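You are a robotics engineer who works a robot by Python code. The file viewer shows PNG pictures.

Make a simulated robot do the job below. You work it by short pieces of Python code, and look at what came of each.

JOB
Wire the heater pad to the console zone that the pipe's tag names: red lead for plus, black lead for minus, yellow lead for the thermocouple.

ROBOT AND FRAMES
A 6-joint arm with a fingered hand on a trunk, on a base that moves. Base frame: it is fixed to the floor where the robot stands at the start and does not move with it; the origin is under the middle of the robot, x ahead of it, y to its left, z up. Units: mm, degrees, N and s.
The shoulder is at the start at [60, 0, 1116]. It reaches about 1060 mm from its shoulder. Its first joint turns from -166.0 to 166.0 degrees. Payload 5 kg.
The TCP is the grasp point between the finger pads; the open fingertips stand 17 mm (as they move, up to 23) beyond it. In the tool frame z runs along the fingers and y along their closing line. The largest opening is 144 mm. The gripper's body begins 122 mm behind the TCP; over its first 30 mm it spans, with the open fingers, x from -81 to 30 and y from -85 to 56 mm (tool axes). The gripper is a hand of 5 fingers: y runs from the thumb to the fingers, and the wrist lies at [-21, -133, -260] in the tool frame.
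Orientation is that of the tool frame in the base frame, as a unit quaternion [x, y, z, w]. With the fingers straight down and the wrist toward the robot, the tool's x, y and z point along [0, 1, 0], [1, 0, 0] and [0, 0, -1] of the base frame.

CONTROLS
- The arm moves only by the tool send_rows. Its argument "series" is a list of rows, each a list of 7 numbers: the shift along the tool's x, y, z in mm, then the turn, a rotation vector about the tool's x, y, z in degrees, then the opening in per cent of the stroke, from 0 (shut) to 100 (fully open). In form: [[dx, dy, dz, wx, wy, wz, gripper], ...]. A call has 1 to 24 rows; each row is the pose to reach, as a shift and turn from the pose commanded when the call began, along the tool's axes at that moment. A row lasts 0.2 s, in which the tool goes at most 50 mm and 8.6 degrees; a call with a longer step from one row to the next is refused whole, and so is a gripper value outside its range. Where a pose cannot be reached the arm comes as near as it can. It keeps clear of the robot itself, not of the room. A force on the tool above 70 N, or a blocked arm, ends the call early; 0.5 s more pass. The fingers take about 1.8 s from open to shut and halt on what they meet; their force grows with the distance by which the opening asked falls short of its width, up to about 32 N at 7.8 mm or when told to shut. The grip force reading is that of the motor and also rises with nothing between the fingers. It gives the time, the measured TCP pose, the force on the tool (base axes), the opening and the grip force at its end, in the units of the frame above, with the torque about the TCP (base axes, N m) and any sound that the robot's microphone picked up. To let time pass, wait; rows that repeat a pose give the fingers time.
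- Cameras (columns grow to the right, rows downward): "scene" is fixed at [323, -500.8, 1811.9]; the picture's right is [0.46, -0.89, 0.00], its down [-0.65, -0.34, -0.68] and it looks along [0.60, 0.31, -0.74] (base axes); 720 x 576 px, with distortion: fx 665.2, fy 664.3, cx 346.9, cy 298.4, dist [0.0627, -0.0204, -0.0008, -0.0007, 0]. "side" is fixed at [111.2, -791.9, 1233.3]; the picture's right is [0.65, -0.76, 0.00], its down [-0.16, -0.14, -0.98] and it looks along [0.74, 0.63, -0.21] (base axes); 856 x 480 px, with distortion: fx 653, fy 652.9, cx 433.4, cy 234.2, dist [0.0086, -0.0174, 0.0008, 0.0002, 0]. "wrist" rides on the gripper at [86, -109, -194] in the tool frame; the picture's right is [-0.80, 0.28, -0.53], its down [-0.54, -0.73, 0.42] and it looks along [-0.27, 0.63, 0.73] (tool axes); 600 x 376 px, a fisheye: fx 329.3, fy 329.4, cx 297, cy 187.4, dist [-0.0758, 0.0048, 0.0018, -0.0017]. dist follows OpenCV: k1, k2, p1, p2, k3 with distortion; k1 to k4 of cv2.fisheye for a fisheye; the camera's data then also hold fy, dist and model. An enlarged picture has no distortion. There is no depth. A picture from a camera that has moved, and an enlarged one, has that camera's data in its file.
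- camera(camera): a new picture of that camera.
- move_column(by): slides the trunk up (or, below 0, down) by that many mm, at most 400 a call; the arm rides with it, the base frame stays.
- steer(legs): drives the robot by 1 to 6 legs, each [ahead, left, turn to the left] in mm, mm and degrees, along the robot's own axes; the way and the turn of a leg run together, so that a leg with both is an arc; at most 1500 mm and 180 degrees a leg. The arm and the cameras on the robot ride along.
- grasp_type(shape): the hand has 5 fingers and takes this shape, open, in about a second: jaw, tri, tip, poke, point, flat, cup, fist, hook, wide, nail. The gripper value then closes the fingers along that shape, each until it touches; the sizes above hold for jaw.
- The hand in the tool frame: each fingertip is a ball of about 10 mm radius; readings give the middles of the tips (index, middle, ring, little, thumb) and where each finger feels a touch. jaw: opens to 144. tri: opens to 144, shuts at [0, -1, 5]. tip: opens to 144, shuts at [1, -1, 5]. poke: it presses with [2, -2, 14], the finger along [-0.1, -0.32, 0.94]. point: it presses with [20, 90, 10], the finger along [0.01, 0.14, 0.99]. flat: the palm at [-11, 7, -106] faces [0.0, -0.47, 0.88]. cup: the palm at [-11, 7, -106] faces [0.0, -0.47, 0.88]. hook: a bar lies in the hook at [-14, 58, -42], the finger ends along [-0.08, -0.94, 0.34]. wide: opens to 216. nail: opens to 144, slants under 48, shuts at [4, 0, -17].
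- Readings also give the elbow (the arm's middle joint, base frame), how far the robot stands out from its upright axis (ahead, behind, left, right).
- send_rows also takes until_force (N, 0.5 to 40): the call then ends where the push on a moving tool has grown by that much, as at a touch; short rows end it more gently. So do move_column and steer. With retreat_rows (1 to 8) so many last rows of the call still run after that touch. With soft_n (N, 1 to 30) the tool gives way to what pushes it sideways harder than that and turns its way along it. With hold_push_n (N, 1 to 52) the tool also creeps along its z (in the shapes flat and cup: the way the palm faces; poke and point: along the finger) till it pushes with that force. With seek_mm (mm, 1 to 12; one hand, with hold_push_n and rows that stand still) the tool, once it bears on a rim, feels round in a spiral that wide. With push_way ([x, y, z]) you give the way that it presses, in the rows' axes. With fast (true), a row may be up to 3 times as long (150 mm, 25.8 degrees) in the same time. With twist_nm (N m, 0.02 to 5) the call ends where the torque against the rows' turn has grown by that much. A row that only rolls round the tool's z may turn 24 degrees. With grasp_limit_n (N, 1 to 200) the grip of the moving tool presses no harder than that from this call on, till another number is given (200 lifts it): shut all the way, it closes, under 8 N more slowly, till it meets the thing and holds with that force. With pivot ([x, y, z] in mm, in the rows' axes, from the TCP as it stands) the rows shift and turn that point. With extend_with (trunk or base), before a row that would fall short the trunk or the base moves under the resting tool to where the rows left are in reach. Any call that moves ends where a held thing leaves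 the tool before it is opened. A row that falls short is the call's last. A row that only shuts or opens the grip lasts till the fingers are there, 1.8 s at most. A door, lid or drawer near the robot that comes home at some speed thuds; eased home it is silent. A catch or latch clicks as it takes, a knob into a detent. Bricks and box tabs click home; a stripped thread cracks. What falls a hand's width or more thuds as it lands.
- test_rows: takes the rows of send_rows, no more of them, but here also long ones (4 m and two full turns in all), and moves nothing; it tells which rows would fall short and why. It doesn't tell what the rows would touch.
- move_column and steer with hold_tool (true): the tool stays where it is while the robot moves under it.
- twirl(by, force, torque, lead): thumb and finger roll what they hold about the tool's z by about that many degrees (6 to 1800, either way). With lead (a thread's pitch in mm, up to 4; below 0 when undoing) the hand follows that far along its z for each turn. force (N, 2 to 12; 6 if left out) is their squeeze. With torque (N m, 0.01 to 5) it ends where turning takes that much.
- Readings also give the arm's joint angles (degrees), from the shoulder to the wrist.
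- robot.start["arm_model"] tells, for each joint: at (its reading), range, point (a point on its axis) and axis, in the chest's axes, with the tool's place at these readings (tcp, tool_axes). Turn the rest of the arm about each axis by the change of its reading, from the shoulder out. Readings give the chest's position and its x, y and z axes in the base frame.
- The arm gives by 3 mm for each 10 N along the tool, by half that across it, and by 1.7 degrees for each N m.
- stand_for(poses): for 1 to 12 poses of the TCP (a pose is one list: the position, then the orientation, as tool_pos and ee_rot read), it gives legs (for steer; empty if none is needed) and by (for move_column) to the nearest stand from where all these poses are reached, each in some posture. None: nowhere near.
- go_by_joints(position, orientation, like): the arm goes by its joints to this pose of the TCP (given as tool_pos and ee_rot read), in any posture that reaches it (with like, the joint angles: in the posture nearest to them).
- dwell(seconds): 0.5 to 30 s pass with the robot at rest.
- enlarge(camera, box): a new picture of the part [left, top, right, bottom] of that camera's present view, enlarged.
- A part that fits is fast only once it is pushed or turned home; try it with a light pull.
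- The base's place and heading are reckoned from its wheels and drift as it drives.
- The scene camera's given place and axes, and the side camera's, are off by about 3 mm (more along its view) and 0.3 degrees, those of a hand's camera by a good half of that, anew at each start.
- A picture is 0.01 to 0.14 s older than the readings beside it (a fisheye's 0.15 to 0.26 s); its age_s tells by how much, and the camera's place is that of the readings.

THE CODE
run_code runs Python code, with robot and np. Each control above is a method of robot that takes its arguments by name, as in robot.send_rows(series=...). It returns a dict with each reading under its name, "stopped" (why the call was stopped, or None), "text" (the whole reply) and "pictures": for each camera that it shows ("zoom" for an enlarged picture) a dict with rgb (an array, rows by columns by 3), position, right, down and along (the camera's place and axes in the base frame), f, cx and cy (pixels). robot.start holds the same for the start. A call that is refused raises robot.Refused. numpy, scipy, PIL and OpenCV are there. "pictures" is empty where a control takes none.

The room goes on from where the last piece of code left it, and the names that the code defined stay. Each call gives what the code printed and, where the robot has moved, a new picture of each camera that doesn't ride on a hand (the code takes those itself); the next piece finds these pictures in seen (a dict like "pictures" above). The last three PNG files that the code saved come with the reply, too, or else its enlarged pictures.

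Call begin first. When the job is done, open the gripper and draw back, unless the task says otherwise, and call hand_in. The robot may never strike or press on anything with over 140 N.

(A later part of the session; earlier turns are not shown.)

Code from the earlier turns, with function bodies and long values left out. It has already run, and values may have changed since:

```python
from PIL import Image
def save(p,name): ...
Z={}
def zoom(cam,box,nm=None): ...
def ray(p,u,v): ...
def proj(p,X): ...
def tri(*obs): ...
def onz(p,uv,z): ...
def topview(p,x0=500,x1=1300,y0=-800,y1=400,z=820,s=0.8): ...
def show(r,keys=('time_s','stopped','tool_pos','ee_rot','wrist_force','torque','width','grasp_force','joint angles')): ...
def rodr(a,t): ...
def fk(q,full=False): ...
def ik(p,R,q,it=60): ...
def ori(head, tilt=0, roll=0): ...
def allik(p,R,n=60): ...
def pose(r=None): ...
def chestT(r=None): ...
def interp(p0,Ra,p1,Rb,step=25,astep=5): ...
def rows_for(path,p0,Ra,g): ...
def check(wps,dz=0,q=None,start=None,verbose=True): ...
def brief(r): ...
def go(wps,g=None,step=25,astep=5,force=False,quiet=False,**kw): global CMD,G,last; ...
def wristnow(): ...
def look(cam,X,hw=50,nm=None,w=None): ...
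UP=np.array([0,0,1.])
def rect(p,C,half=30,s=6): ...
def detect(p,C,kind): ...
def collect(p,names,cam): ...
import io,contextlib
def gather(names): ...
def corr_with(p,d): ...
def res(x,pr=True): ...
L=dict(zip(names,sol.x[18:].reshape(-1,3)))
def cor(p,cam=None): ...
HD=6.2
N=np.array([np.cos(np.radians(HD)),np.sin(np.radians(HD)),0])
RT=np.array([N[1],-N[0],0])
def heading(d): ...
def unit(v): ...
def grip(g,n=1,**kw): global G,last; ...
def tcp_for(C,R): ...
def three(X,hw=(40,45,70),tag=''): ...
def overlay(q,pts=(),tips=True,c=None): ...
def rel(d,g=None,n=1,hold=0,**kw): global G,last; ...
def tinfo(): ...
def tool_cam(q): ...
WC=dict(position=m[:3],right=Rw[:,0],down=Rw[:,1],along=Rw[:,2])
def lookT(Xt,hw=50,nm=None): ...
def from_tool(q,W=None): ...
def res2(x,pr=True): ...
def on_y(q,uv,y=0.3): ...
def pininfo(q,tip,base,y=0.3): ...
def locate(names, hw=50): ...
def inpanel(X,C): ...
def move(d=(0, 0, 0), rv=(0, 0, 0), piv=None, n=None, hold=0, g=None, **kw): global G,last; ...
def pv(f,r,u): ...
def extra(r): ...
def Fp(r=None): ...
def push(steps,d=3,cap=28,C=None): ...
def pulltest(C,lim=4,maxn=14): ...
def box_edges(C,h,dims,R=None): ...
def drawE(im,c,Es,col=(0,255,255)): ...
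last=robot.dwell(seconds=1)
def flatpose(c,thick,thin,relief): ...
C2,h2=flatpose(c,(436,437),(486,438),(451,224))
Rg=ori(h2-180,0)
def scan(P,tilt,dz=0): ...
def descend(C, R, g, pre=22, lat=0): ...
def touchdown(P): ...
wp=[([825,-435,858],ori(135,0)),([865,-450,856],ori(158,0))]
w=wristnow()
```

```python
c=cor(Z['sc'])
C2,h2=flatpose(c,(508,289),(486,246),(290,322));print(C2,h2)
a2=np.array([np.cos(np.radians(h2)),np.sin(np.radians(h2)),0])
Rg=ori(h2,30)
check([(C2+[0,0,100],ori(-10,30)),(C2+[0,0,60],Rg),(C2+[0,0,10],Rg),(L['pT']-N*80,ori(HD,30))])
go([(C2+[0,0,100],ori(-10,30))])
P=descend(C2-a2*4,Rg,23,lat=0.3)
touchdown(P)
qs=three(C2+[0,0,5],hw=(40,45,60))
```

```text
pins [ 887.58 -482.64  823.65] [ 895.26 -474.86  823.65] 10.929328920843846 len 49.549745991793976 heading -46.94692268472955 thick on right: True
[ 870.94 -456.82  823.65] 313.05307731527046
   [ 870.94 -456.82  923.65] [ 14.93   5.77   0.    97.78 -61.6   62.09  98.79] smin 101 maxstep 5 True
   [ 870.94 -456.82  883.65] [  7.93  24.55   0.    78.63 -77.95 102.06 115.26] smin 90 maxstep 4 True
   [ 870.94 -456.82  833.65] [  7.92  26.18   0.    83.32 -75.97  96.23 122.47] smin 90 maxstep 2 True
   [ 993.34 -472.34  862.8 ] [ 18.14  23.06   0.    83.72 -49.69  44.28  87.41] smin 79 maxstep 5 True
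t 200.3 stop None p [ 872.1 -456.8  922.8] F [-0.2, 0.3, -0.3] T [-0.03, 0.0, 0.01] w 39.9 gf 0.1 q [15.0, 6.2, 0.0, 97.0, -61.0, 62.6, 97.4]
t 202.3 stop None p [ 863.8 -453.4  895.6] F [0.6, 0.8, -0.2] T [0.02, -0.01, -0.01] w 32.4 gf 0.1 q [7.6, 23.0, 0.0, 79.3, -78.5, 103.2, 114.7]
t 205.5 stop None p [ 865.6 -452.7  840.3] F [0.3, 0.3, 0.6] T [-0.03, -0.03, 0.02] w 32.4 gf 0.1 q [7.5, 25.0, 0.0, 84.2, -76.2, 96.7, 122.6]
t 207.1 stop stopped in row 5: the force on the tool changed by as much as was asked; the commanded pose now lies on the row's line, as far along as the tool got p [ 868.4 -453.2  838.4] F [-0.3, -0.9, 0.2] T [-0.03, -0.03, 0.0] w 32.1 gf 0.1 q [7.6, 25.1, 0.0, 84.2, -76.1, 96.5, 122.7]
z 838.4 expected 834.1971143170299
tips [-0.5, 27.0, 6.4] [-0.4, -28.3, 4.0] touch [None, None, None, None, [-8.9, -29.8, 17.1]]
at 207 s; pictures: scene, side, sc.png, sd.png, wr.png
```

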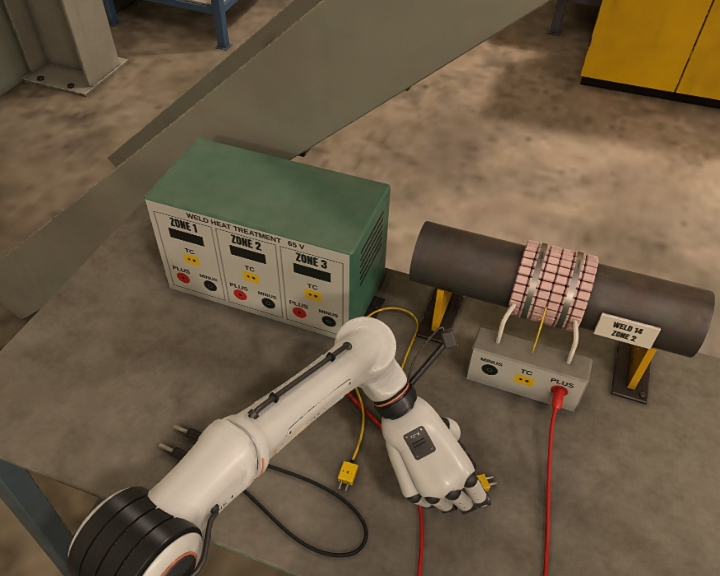

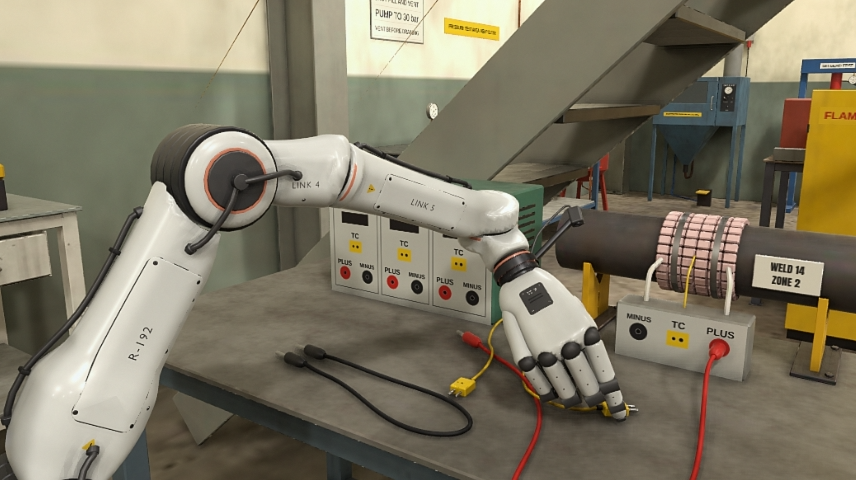

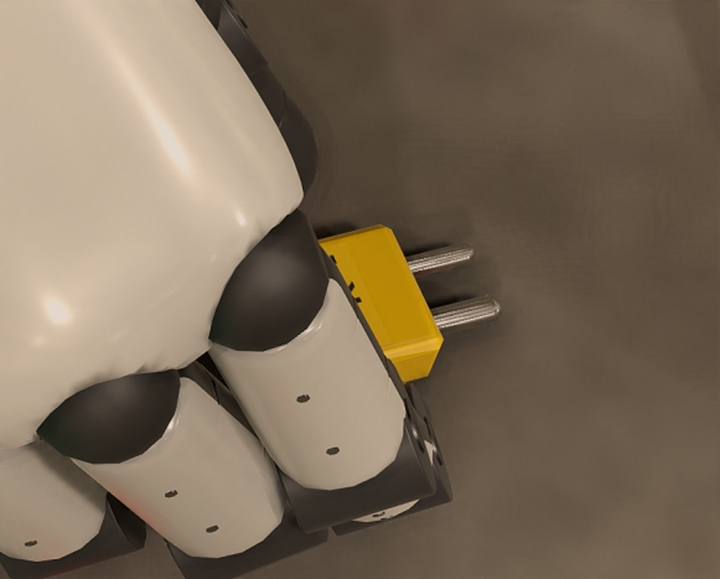

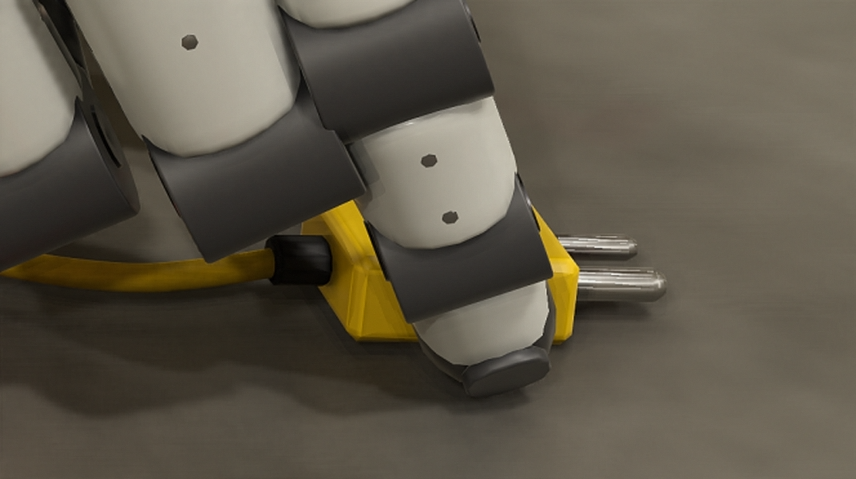

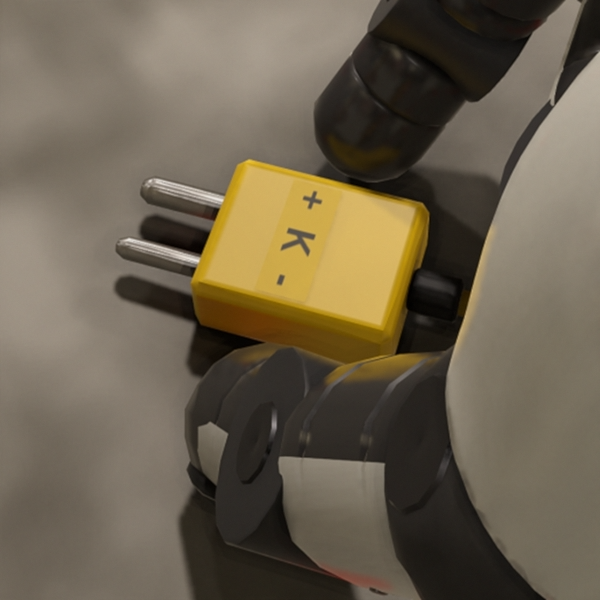

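```python
move(-a2*1.5+[0,0,-1.2],n=1)
grip(0,4,grasp_limit_n=14);brief(last);tinfo()
q=lookT([12,0,15],50,'y_tab');
move([0,0,25],n=5,hold=2);tinfo()
q=lookT([12,0,15],50,'y_up')
q=look('side',pose()[0]+a2*10-[0,0,10],36,'sd')
```

```text
t 207.7 stop None p [ 866.1 -452.8  838.1] F [1.0, -0.1, 3.2] T [0.03, -0.06, 0.04] w 33.4 gf 0.1 q [7.5, 25.1, 0.0, 84.3, -76.1, 96.5, 122.9]
t 209.0 stop None p [ 866.1 -452.6  836.9] F [0.03, 0.18, 2.59] T [0.05, -0.05, 0.01] w 18.5 gf 14.5 q [7.5, 25.1, 0.0, 84.3, -76.1, 96.6, 122.9]
tips [1.1, 18.4, 6.3] [0.8, -22.5, 4.2] touch [[1.6, 11.0, 5.6], None, None, None, [-1.3, -16.0, 7.0]]
t 210.5 stop None p [ 867.6 -452.5  863.3] F [0.06, -0.12, -0.23] T [-0.02, -0.01, 0.01] w 17.6 gf 6.1 q [7.4, 24.3, 0.0, 81.9, -77.1, 99.8, 118.9]
tips [1.2, 18.8, 5.9] [0.3, -22.7, 4.4] touch [[1.2, 11.0, 6.2], None, None, None, [0.5, -14.2, 6.3]]
at 211 s; pictures: scene, side, y_tab.png, y_up.png, sd.png
```

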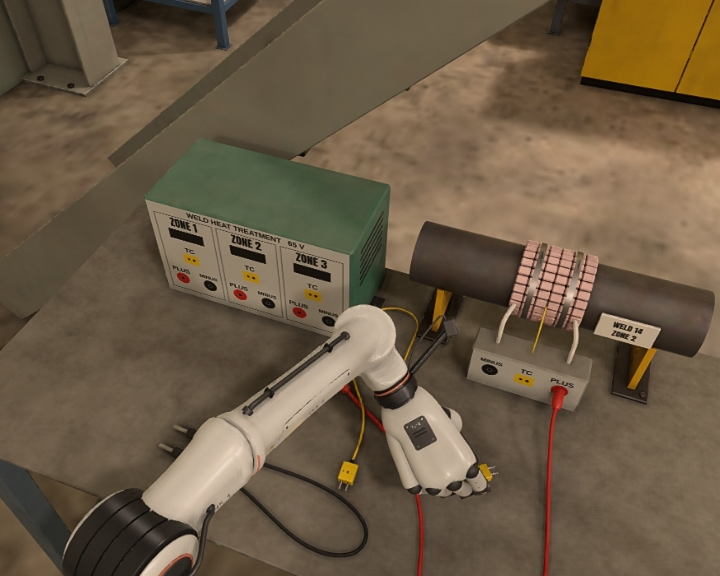

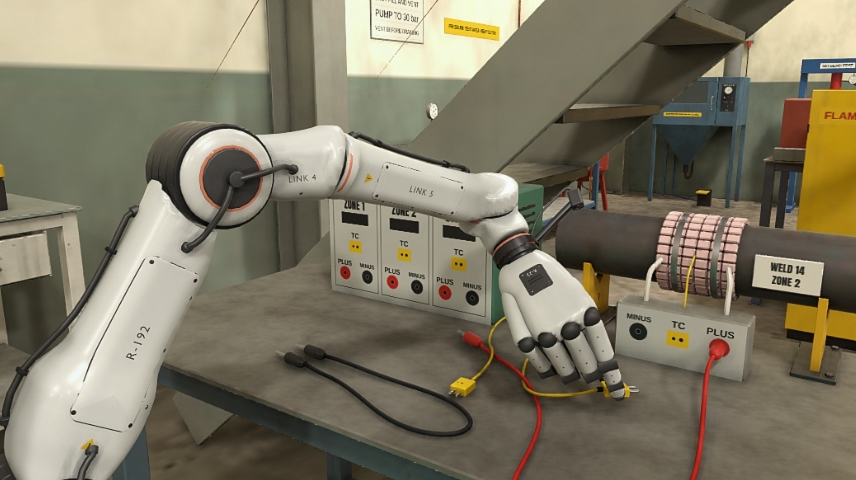

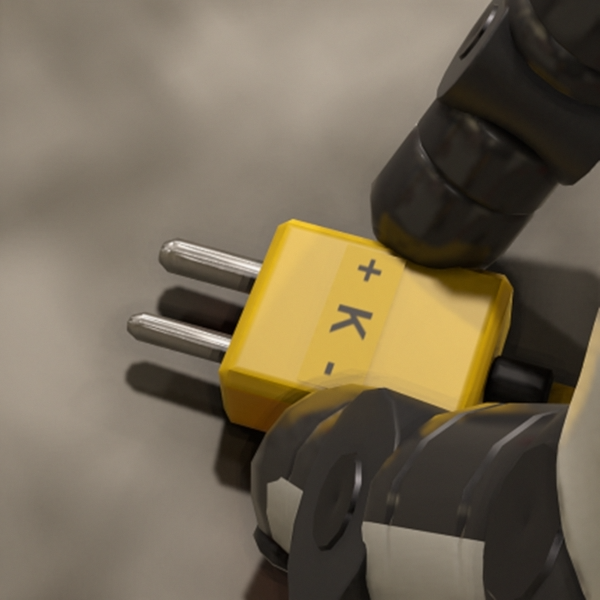

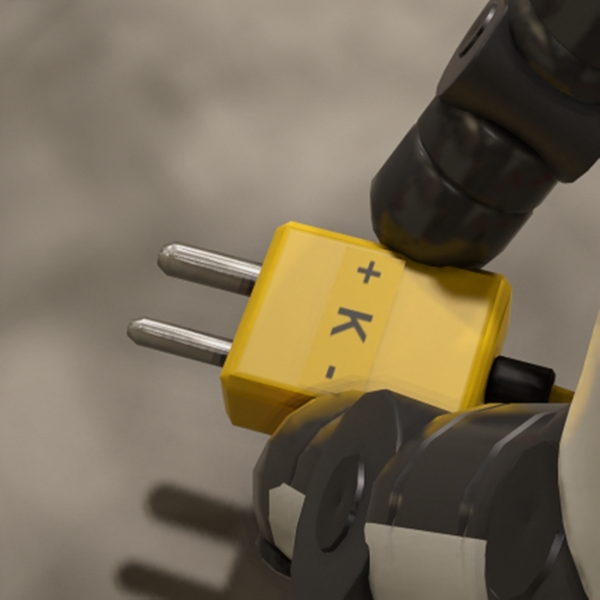

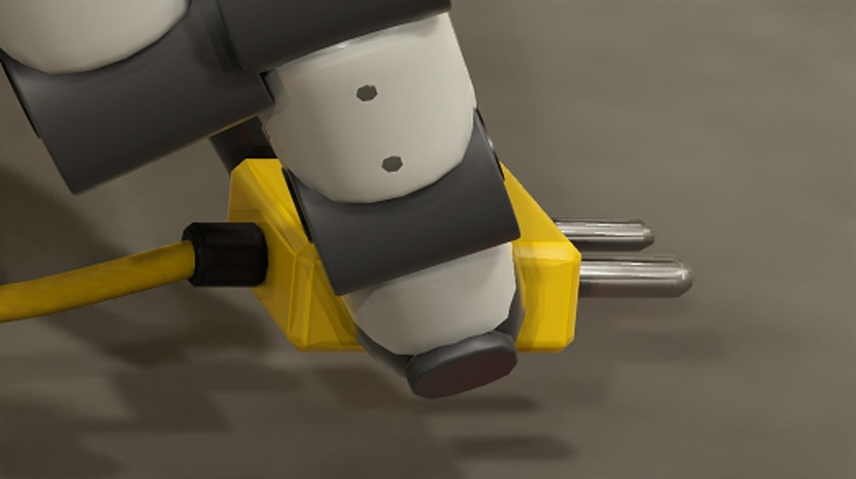

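```python
grip(0,3,grasp_limit_n=12);brief(last)
go([([930,-460,872],ori(-35,30))],step=10,astep=3);tinfo()
last=robot.dwell(seconds=0.6)
pt,Rt=locate(['pT','pM','pP'])
Xp=pt+Rt@[25,0,25]
q=lookT([12,0,15],50,'wr');q=look('side',Xp,36,'sd');q=look('scene',Xp,30,'sc')
```

```text
t 211.4 stop None p [ 867.6 -452.4  863.4] F [-0.02, -0.25, -0.31] T [0.01, 0.02, 0.02] w 17.6 gf 5.0 q [7.4, 24.3, 0.0, 81.9, -77.1, 99.7, 119.0]
t 213.2 stop None p [ 929.6 -457.   869.9] F [-0.3, -0.9, -0.4] T [-0.03, -0.02, 0.02] w 17.6 gf 5.5 q [8.3, 28.1, 0.0, 75.1, -74.3, 90.7, 111.7]
tips [1.2, 18.8, 5.9] [0.7, -23.2, 3.7] touch [[0.4, 12.2, 6.0], None, None, None, [0.0, -14.2, 6.1]]
skip pP None
locate dp [-0.45  0.38  0.05] [('pT', np.float64(0.12)), ('pM', np.float64(0.12))]
at 214 s; pictures: scene, side, wr.png, sd.png, sc.png
```

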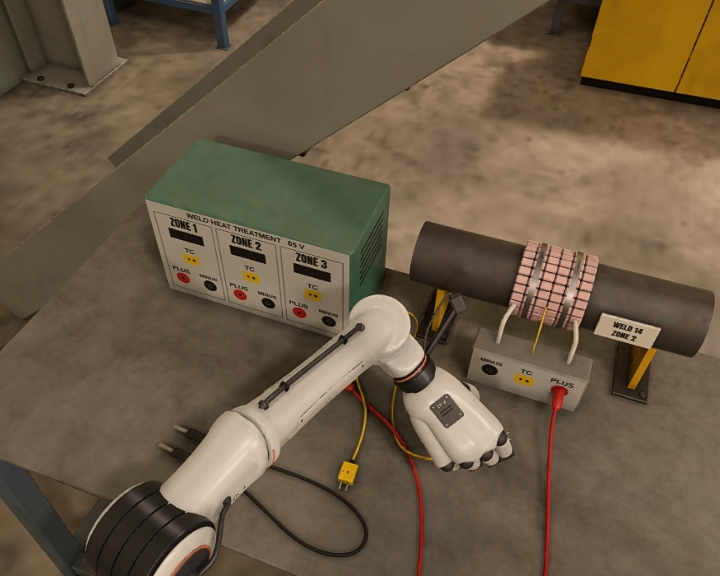

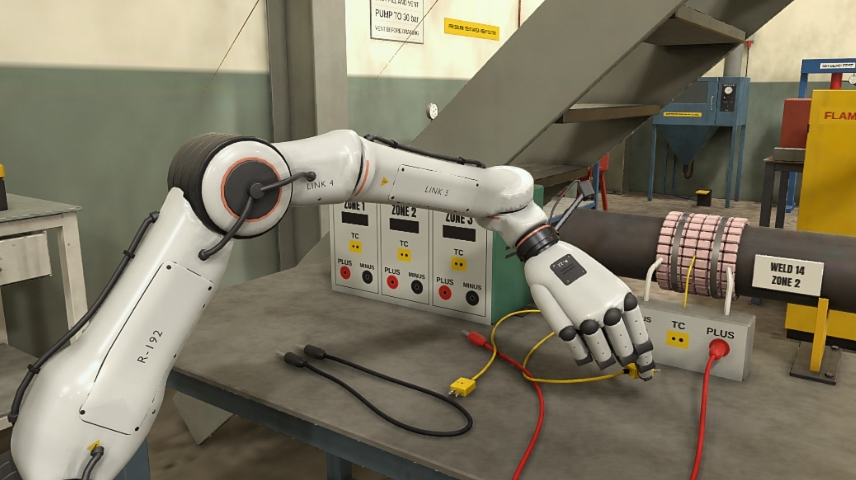

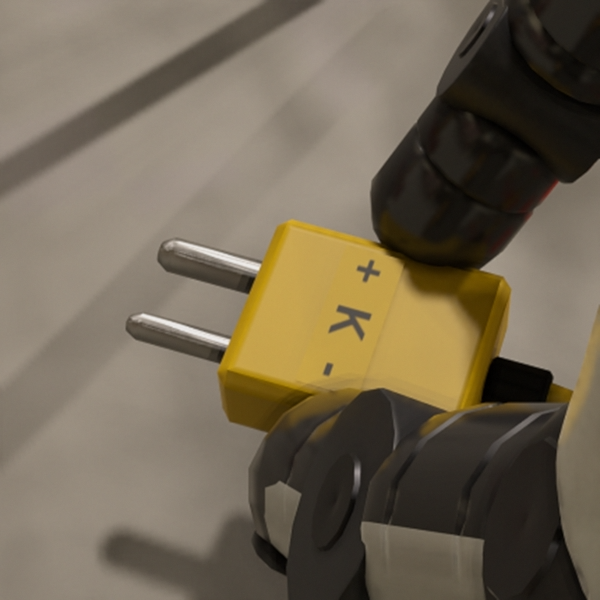

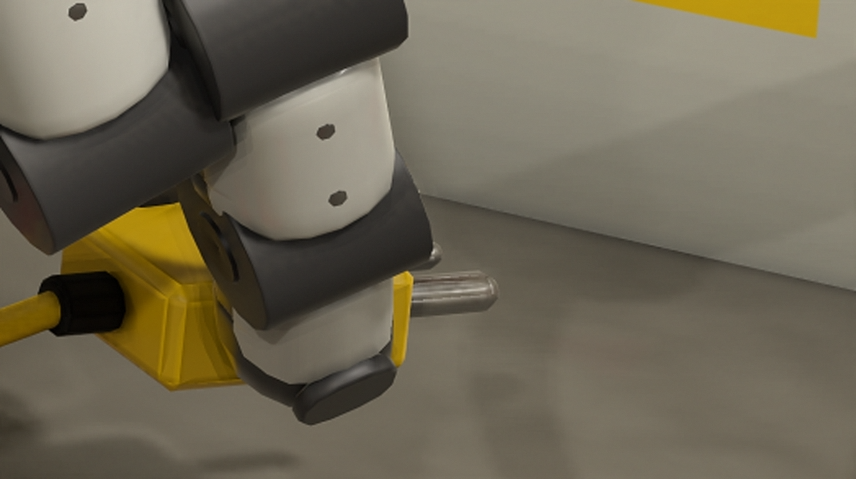

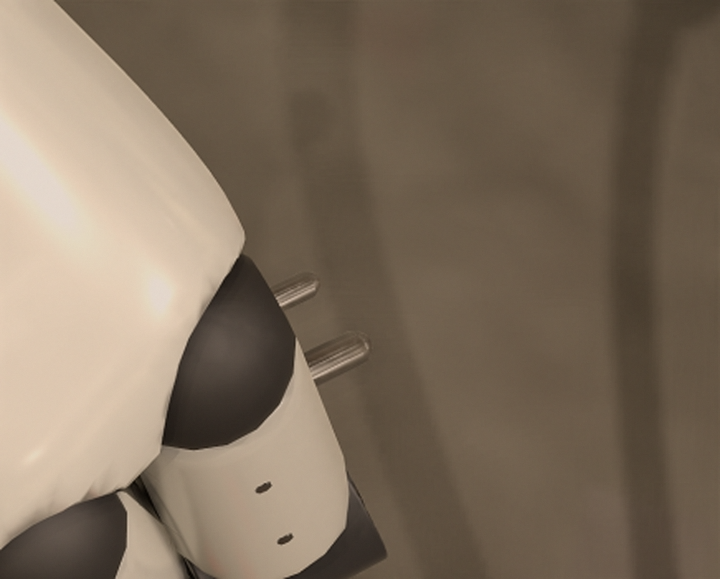

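```python
cs,cd=cor(Z['sc']),cor(Z['sd']);qw=dict(Z['wr']);qw['tool']=(pt,Rt);cw=from_tool(qw)
T3={}
for n,a_,b_,c_ in[('thick',(355,347),(478,291),(175,256)),('thin',(306,285),(424,253),(140,327))]:
    X,e=tri((cs,a_),(cd,b_));X3,e3=tri((cs,a_),(cd,b_),(cw,c_));print(n,X,e,X3,e3)
    o,d=ray(cw,*c_);Xw=o+d*((X-o)@d);T3[n]=Rt.T@(Xw-pt);print('  tool',Rt.T@(X-pt),T3[n])
X,e=tri((cd,(85,303)),(cw,(518,384)));T3['rel']=Rt.T@(X-pt);print(X,e,T3['rel'])
m_=(T3['thick']+T3['thin'])/2;ax=unit(m_-T3['rel']);print(m_,ax,np.linalg.norm(m_-T3['rel']),'pitch',np.degrees(np.arctan2(ax[2],ax[0])),'yaw',np.degrees(np.arcsin(ax[1])),T3['thick']-T3['thin'],np.linalg.norm(T3['thick']-T3['thin']))
# socket holes
for s_,qa,qb,la,ra,lb,rb in[('pT','a','f',(223,350.5),(243.5,356),(385.5,229.5),(434.5,239.5)),('cT','b','g',(323.5,309),(338.5,313.5),(305,157),(329,160.5))]:
    for a_,b_ in((la,lb),(ra,rb)):
        X,e=tri((cor(Z[qa],'scene'),a_),(cor(Z[qb],'side'),b_));print(s_,inpanel(X,L[s_]),e)
```

```text
thick [ 958.1  -481.75  855.85] [0.1 0.1] [ 958.26 -481.52  855.56] [0.31 0.16 0.41]
  tool [25.96  3.88 31.57] [25.49  3.35 31.72]
thin [ 964.17 -472.8   856.02] [0.11 0.11] [ 964.76 -472.53  855.47] [0.36 0.24 0.3 ]
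  tool [25.89 -6.93 31.35] [25.8  -7.86 31.76]
[ 921.04 -449.67  857.59] [0.15 0.15] [-15.5   -1.07   5.84]
[25.64 -2.25 31.74] [ 0.85 -0.02  0.53] 48.630165612870314 pitch 32.1997631692742 yaw -1.3929222722279093 [-0.31 11.21 -0.04] 11.21404193955137
pT [-1.01 -5.47  0.42] [0.07 0.07]
pT [-0.46  5.58  0.23] [0.05 0.05]
cT [-0.64 -4.85  0.2 ] [0.17 0.17]
cT [-0.64  5.77  0.34] [0.1 0.1]
at 214 s; pictures: none, as the robot has not moved
```

```python
def frame_for(ax,right):
    a_=unit(ax);r_=unit(right-(right@a_)*a_)
    return np.c_[N,RT,np.cross(N,RT)]@np.c_[a_,r_,np.cross(a_,r_)].T
Ri=frame_for(ax,T3['thick']-T3['thin'])
Ct=L['pT']+UP*0.3
go([(Ct-N*40-Ri@m_,Ri),(Ct-N*13-Ri@m_,Ri)],step=8,astep=3);tinfo()
last=robot.dwell(seconds=0.6)
pt,Rt=locate(['pT','pM'])
print(inpanel(pt+Rt@m_,Ct),Rt@ax,Rt@unit(T3['thick']-T3['thin']))
q=lookT([12,0,15],50,'wr');q=lookT([28,0,30],36,'wa')
```

```text
t 217.8 stop None p [1020.1 -472.5  876.8] F [0.5, 0.2, 0.6] T [0.0, 0.04, 0.03] w 16.3 gf 5.2 q [17.0, 26.0, 0.0, 78.4, -51.5, 46.0, 89.9]
tips [1.2, 18.8, 5.9] [0.7, -23.2, 3.7] touch [[1.6, 10.4, 6.4], None, None, None, [0.1, -13.9, 6.2]]
locate dp [ 1.37 -0.72 -0.24] [('pT', np.float64(0.12)), ('pM', np.float64(0.12))]
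[-13.44   2.73   0.26] [0.99 0.11 0.  ] [ 0.06 -1.   -0.  ]
at 220 s; pictures: scene, side, wr.png, wa.png
```

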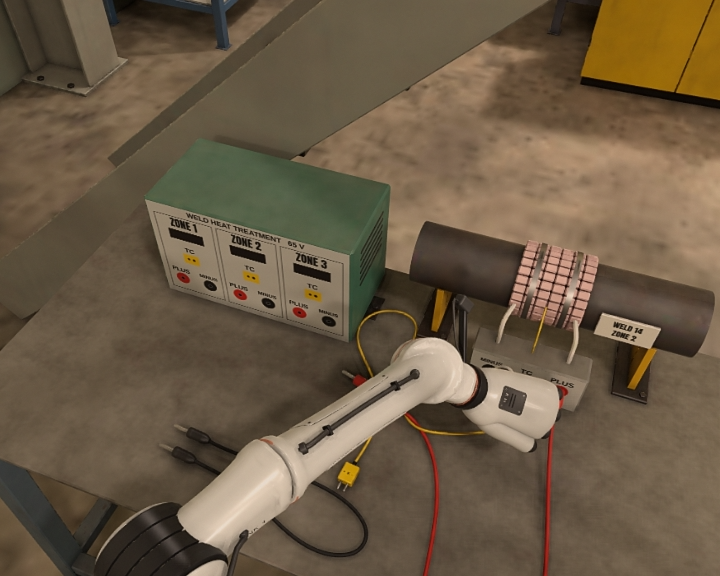

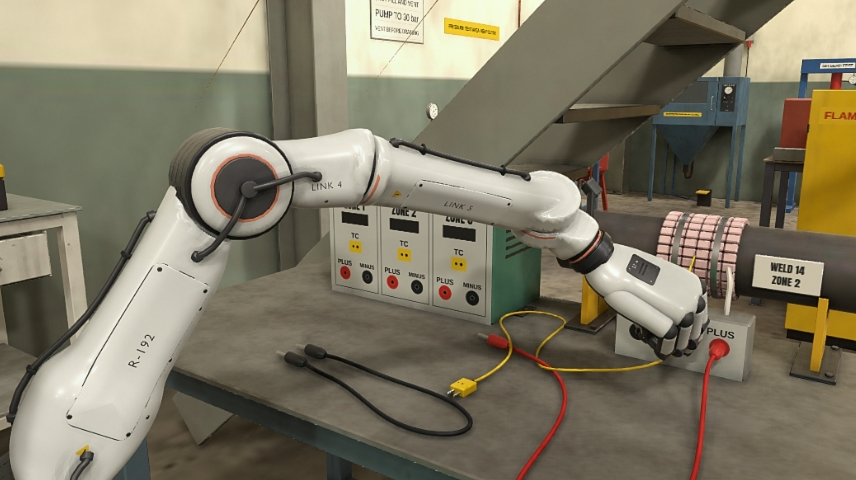

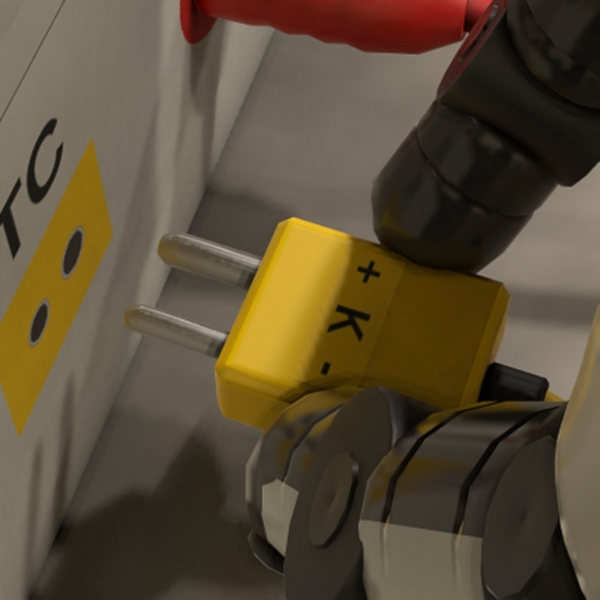

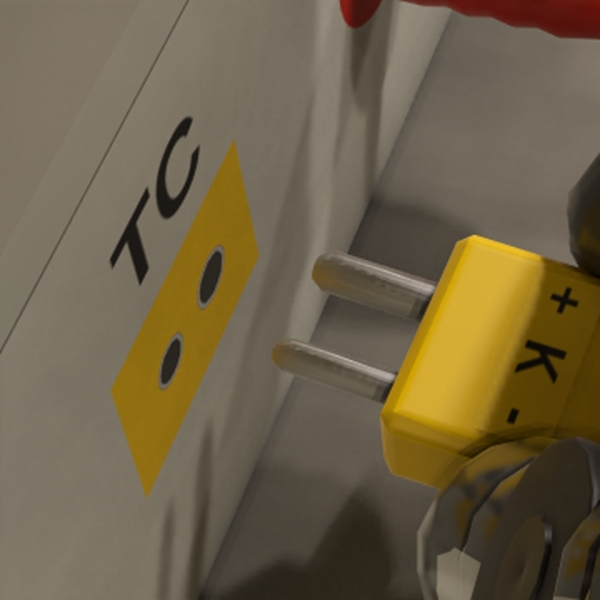

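```python
def at_depth(q,uv,Xprev,dd=0):
    o,d=ray(tool_cam(q),*uv);return o+d*((Xprev-o)@d+dd)
tk=at_depth(Z['wa'],(334,273),T3['thick'],-1);tn=at_depth(Z['wa'],(292,356),T3['thin'],-1);rl=at_depth(Z['wr'],(514,390),T3['rel'],0.7)
m_=(tk+tn)/2;ax=unit(m_-rl)
e=inpanel(pt+Rt@m_,Ct);rv=np.degrees(np.cross(Rt@ax,N));print(e,rv,inpanel(pt+Rt@tk,Ct),inpanel(pt+Rt@tn,Ct))
move(pv(-5.5-e[0],-e[1],-e[2]),rv,piv=m_,n=4,hold=2)
pt,Rt=locate(['pT','pM']);print(inpanel(pt+Rt@m_,Ct))
q=lookT([28,0,30],36,'wa')
```

```text
[-13.55   3.1    1.59] [-0.32  2.95  1.04] [-13.87   8.62   1.54] [-13.24  -2.42   1.63]
t 222.8 stop None p [1028.5 -467.8  877.7] F [-0.35, 0.06, -0.24] T [-0.01, -0.03, -0.01] w 19.2 gf 5.3 q [16.3, 28.6, 0.0, 73.5, -50.5, 50.7, 83.5]
locate dp [ 1.87 -2.29 -2.84] [('pT', np.float64(0.14)), ('pM', np.float64(0.14))]
[-5.12  0.2  -2.16]
at 223 s; pictures: scene, side, wa.png
```

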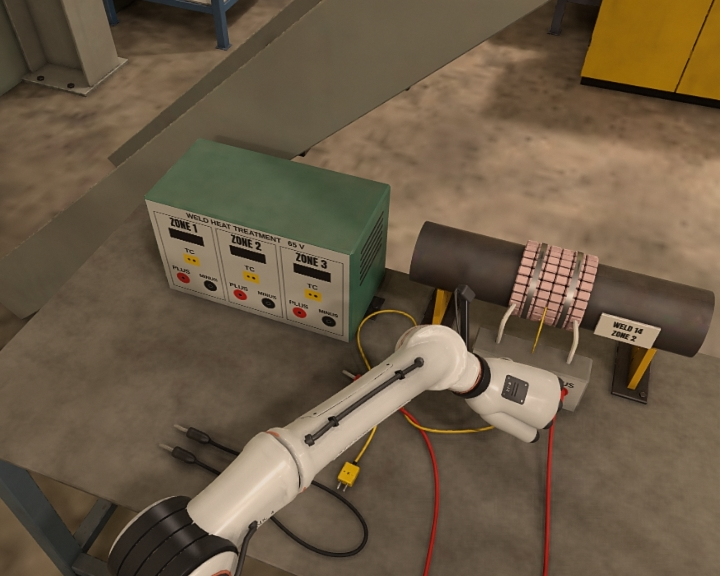

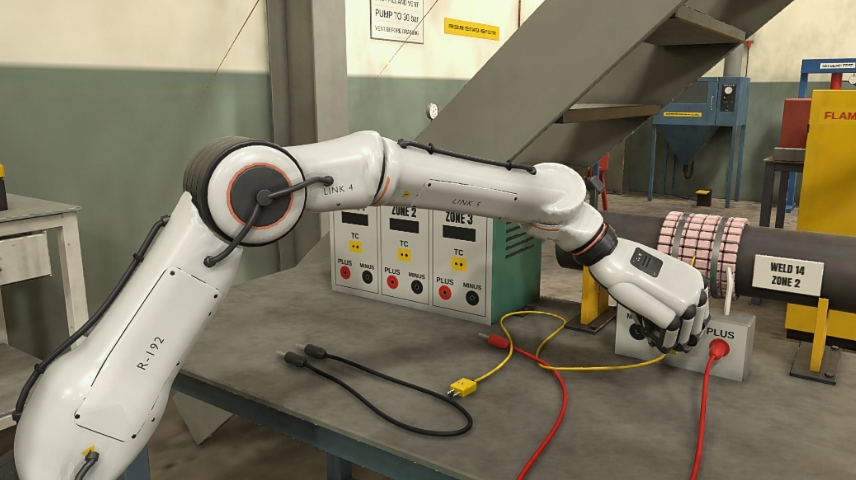

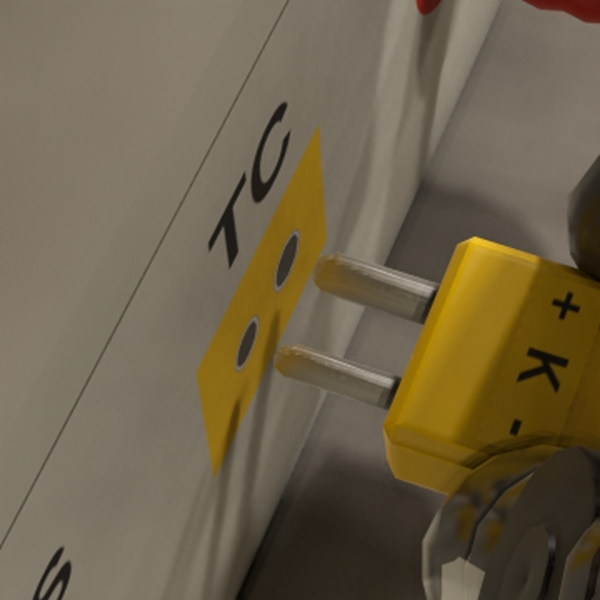

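```python
tk=at_depth(Z['wa'],(336,275),tk);tn=at_depth(Z['wa'],(295,363),tn);m_=(tk+tn)/2
e=inpanel(pt+Rt@m_,Ct);print(e)
ray_=unit(Rt@(m_-WC['position']));rp=np.array([ray_@N,ray_@RT,ray_[2]]);print(rp)
lat=-e[1:];u_=unit(rp[1:]);lat=lat-u_*(lat@u_)*0.5;print(lat)
move(pv(1,lat[0],lat[1]),n=1,hold=1)
move(pv(8,0,0),n=10,until_force=3)
last=robot.dwell(seconds=0.6);brief(last);tinfo()
q=lookT([28,0,30],36,'wa')
```

```text
[-5.52 -0.1  -2.41]
[ 0.22  0.45 -0.87]
[0.58 1.48]
t 223.9 stop None p [1031.  -469.8  877.7] F [0.7, -0.3, -0.1] T [-0.01, 0.04, -0.06] w 19.2 gf 5.0 q [16.3, 28.9, 0.0, 72.9, -50.3, 51.0, 83.0]
t 226.2 stop stopped in row 9: the force on the tool changed by as much as was asked; the commanded pose now lies on the row's line, as far along as the tool got p [1034.5 -468.6  879.9] F [-1.7, -0.4, -0.9] T [0.04, 0.02, 0.04] w 16.5 gf 9.3 q [16.2, 29.6, 0.0, 71.7, -50.3, 51.5, 82.6]
t 226.8 stop None p [1034.6 -468.5  879.9] F [-1.48, 0.6, 0.24] T [-0.02, 0.04, 0.01] w 17.3 gf 5.0 q [16.2, 29.6, 0.0, 71.7, -50.3, 51.5, 82.6]
tips [0.8, 19.9, 6.0] [1.1, -22.4, 4.3] touch [[0.8, 11.7, 6.4], None, None, None, [0.2, -13.5, 7.0]]
at 227 s; pictures: scene, side, wa.png
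```

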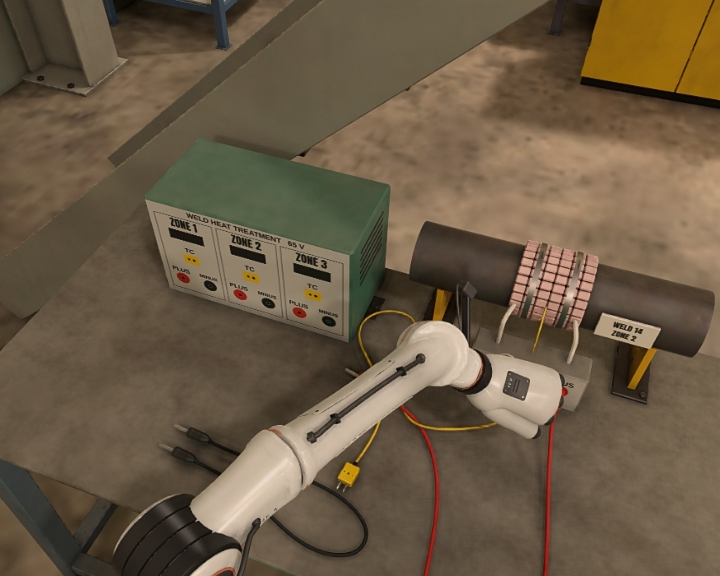

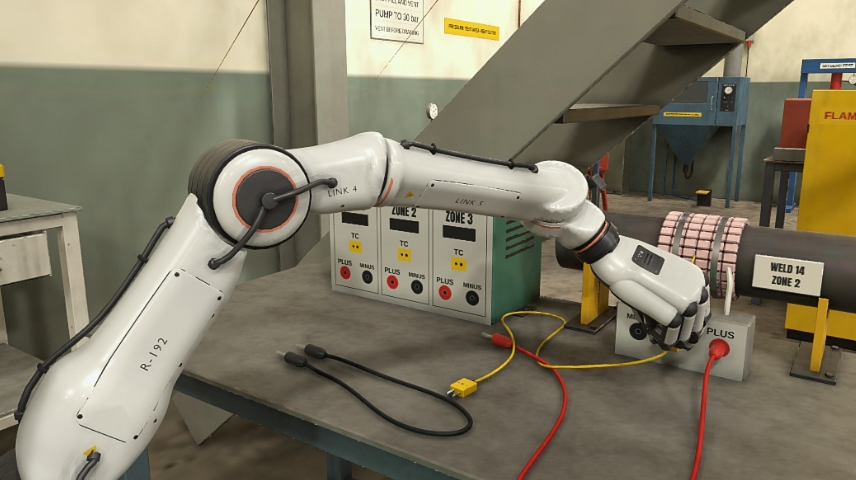

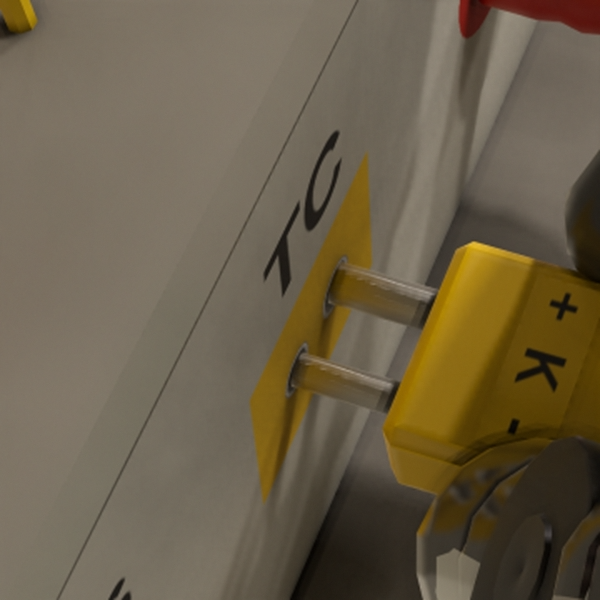

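```python
def push(steps,d=3,cap=28,C=None,gmin=10,k=0.2):
    for i in range(steps):
        F=Fp();lat=np.clip(F[1:]*k,-.8,.8)
        with contextlib.redirect_stdout(io.StringIO()): move(pv(d,lat[0],lat[1]),n=3,hold=2)
        print(inpanel(pose()[0],C),'F',Fp(),'gf',last['grasp_force'],'w',last['width'],last['stopped']);extra(last)
        if -Fp()[0]>cap or last['stopped'] or last['grasp_force']<gmin: break
move(pv(0,-0.3,-0.4),n=1,hold=2)
push(3,1.5,6,Ct,gmin=2);tinfo()
q=lookT([28,0,30],36,'wa');q=look('side',Ct-N*30,36,'sd')
```

```text
t 227.5 stop None p [1034.6 -468.5  879.9] F [-1.15, -0.01, -0.29] T [-0.03, 0.04, 0.02] w 17.4 gf 5.6 q [16.2, 29.6, 0.0, 71.7, -50.3, 51.5, 82.6]
[-36.62   1.25  15.1 ] F [-4.34 -1.24  0.88] gf 11.7 w 17.7 None
[-35.87   1.73  15.3 ] F [-6.69 -1.92  1.1 ] gf 12.0 w 16.8 None
tips [1.4, 18.5, 5.3] [1.9, -21.8, 4.3] touch [[0.0, 10.9, 6.6], None, None, None, [-0.9, -14.0, 8.0]]
at 230 s; pictures: scene, side, wa.png, sd.png
```

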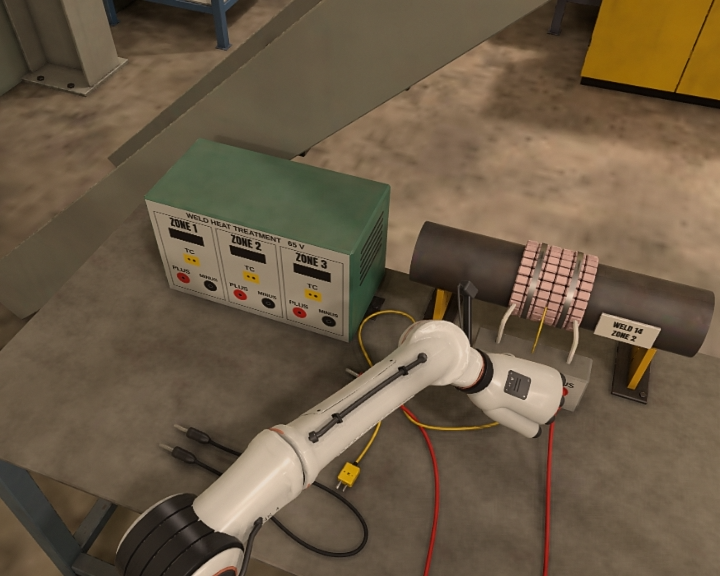

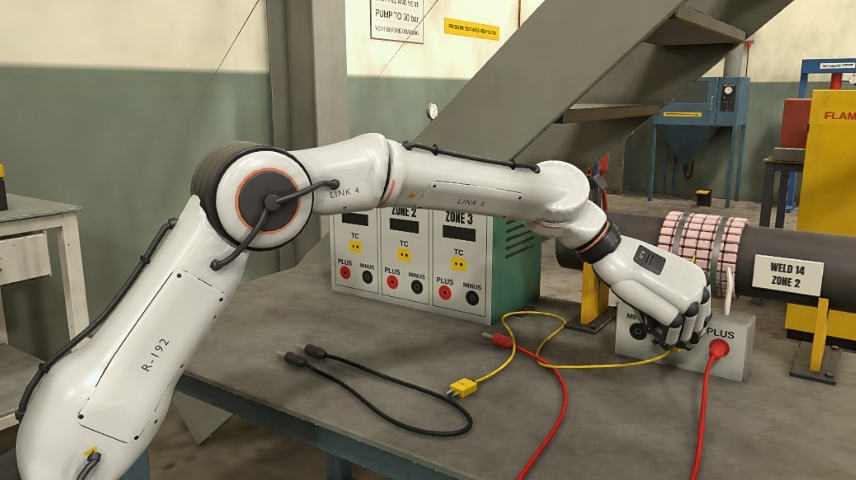

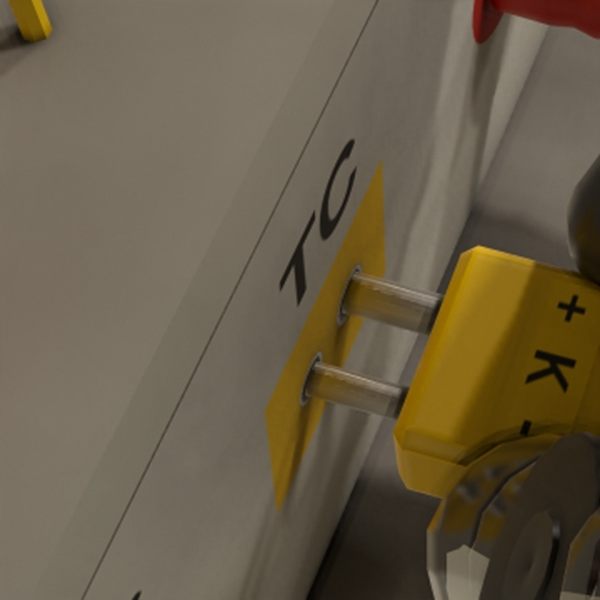

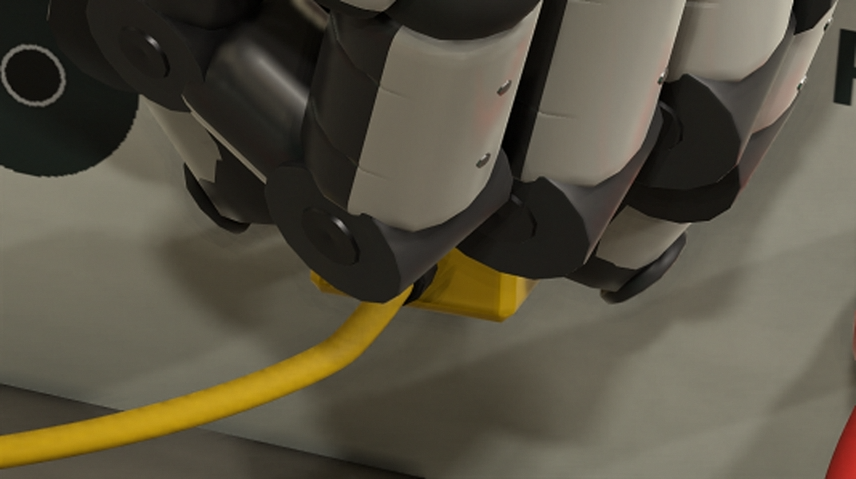

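```python
q=Z['sd'];c=cor(q);im=overlay(q);drawE(im,c,box_edges(Ct-N*28.2,HD,(33,25.4,12.7)));Image.fromarray(im).save('o1.png')
print(proj(c,Ct-N*45),proj(c,Ct-N*45+UP)-proj(c,Ct-N*45),proj(c,Ct-N*45+RT)-proj(c,Ct-N*45))
```

```text
[397.92 273.1 ] [ 0.61 -7.42] [8.09 1.7 ]
at 230 s; pictures: o1.png
```

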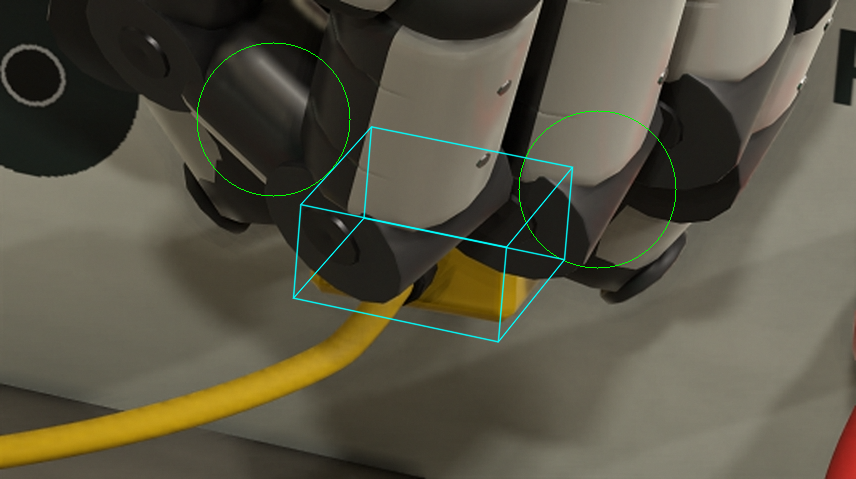

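```python
move(pv(0,-1.2,-1.2),n=2,hold=2)
push(2,1.5,10,Ct,gmin=2);tinfo()
q=lookT([28,0,30],36,'wa');q=look('side',Ct-N*30,36,'sd')
```

```text
t 230.7 stop None p [1038.3 -469.7  878.8] F [-5.36, -0.54, 0.82] T [0.08, 0.03, 0.01] w 16.7 gf 12.0 q [16.0, 30.2, 0.0, 70.9, -50.3, 51.9, 82.5]
[-34.86   1.74  15.9 ] F [-5.64  0.3   0.64] gf 12.3 w 16.7 None
[-32.53   0.59  14.5 ] F [-3.31 -0.21  0.63] gf 12.2 w 16.9 None
tips [1.2, 18.6, 6.3] [1.7, -22.1, 5.5] touch [[1.8, 11.0, 6.9], None, None, None, [0.4, -14.0, 7.1]]
at 233 s; pictures: scene, side, wa.png, sd.png
```

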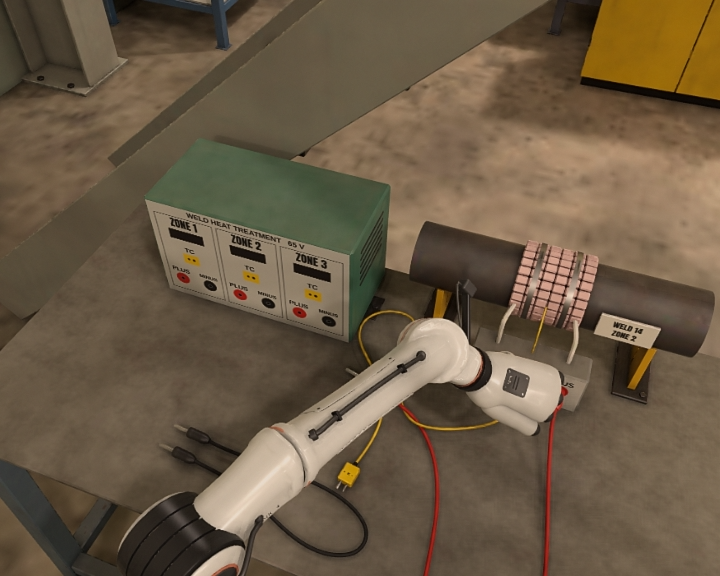

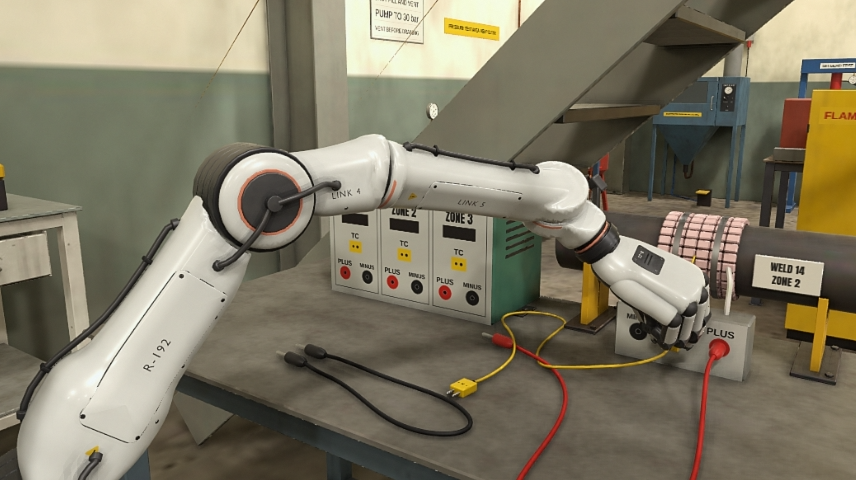

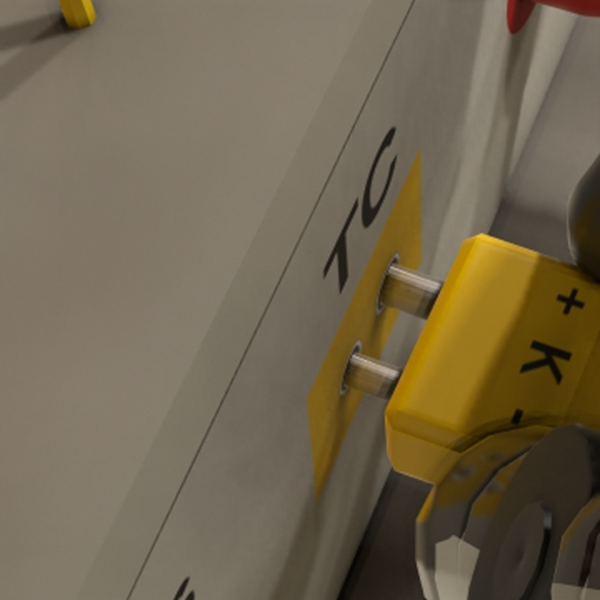

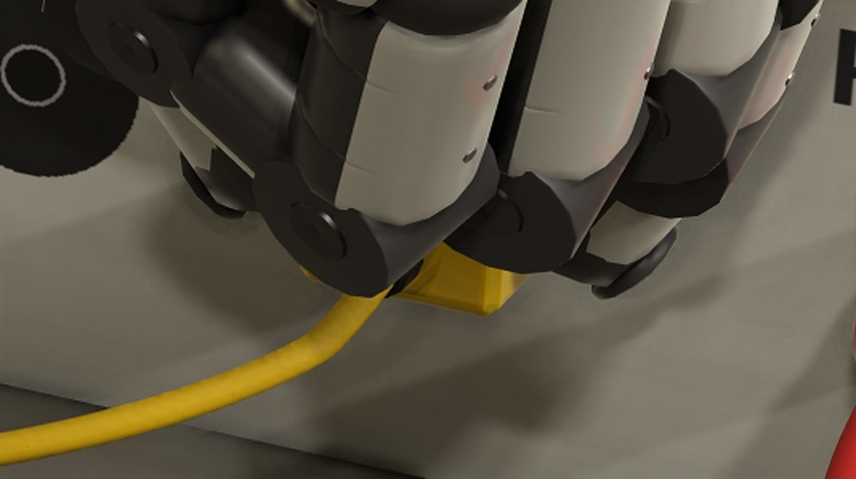

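```python
push(6,1.7,10.5,Ct,gmin=2);tinfo()
q=lookT([22,0,25],40,'wa');q=look('side',Ct-N*30,36,'sd')
```

```text
[-32.11   0.43  15.4 ] F [-4.5  -0.62  0.53] gf 12.5 w 16.9 None
[-31.06   0.95  14.9 ] F [-6.88 -0.84  0.87] gf 12.4 w 16.9 None
[-29.57   1.11  15.5 ] F [-9.92 -0.59  0.57] gf 12.2 w 16.8 None
[-27.44  -0.87  16.9 ] F [-9.46  0.05  0.62] gf 12.0 w 16.6 None
[-26.49  -0.37  16.  ] F [-8.11  0.23  1.29] gf 12.1 w 16.6 None
[-24.35   0.37  15.9 ] F [-8.33 -0.86  0.89] gf 12.2 w 16.5 None
   >> heard: snap
tips [1.2, 18.6, 6.3] [0.6, -20.9, 3.9] touch [[0.1, 12.2, 8.0], None, None, None, [-1.3, -13.2, 7.4]]
at 240 s; pictures: scene, side, wa.png, sd.png
```

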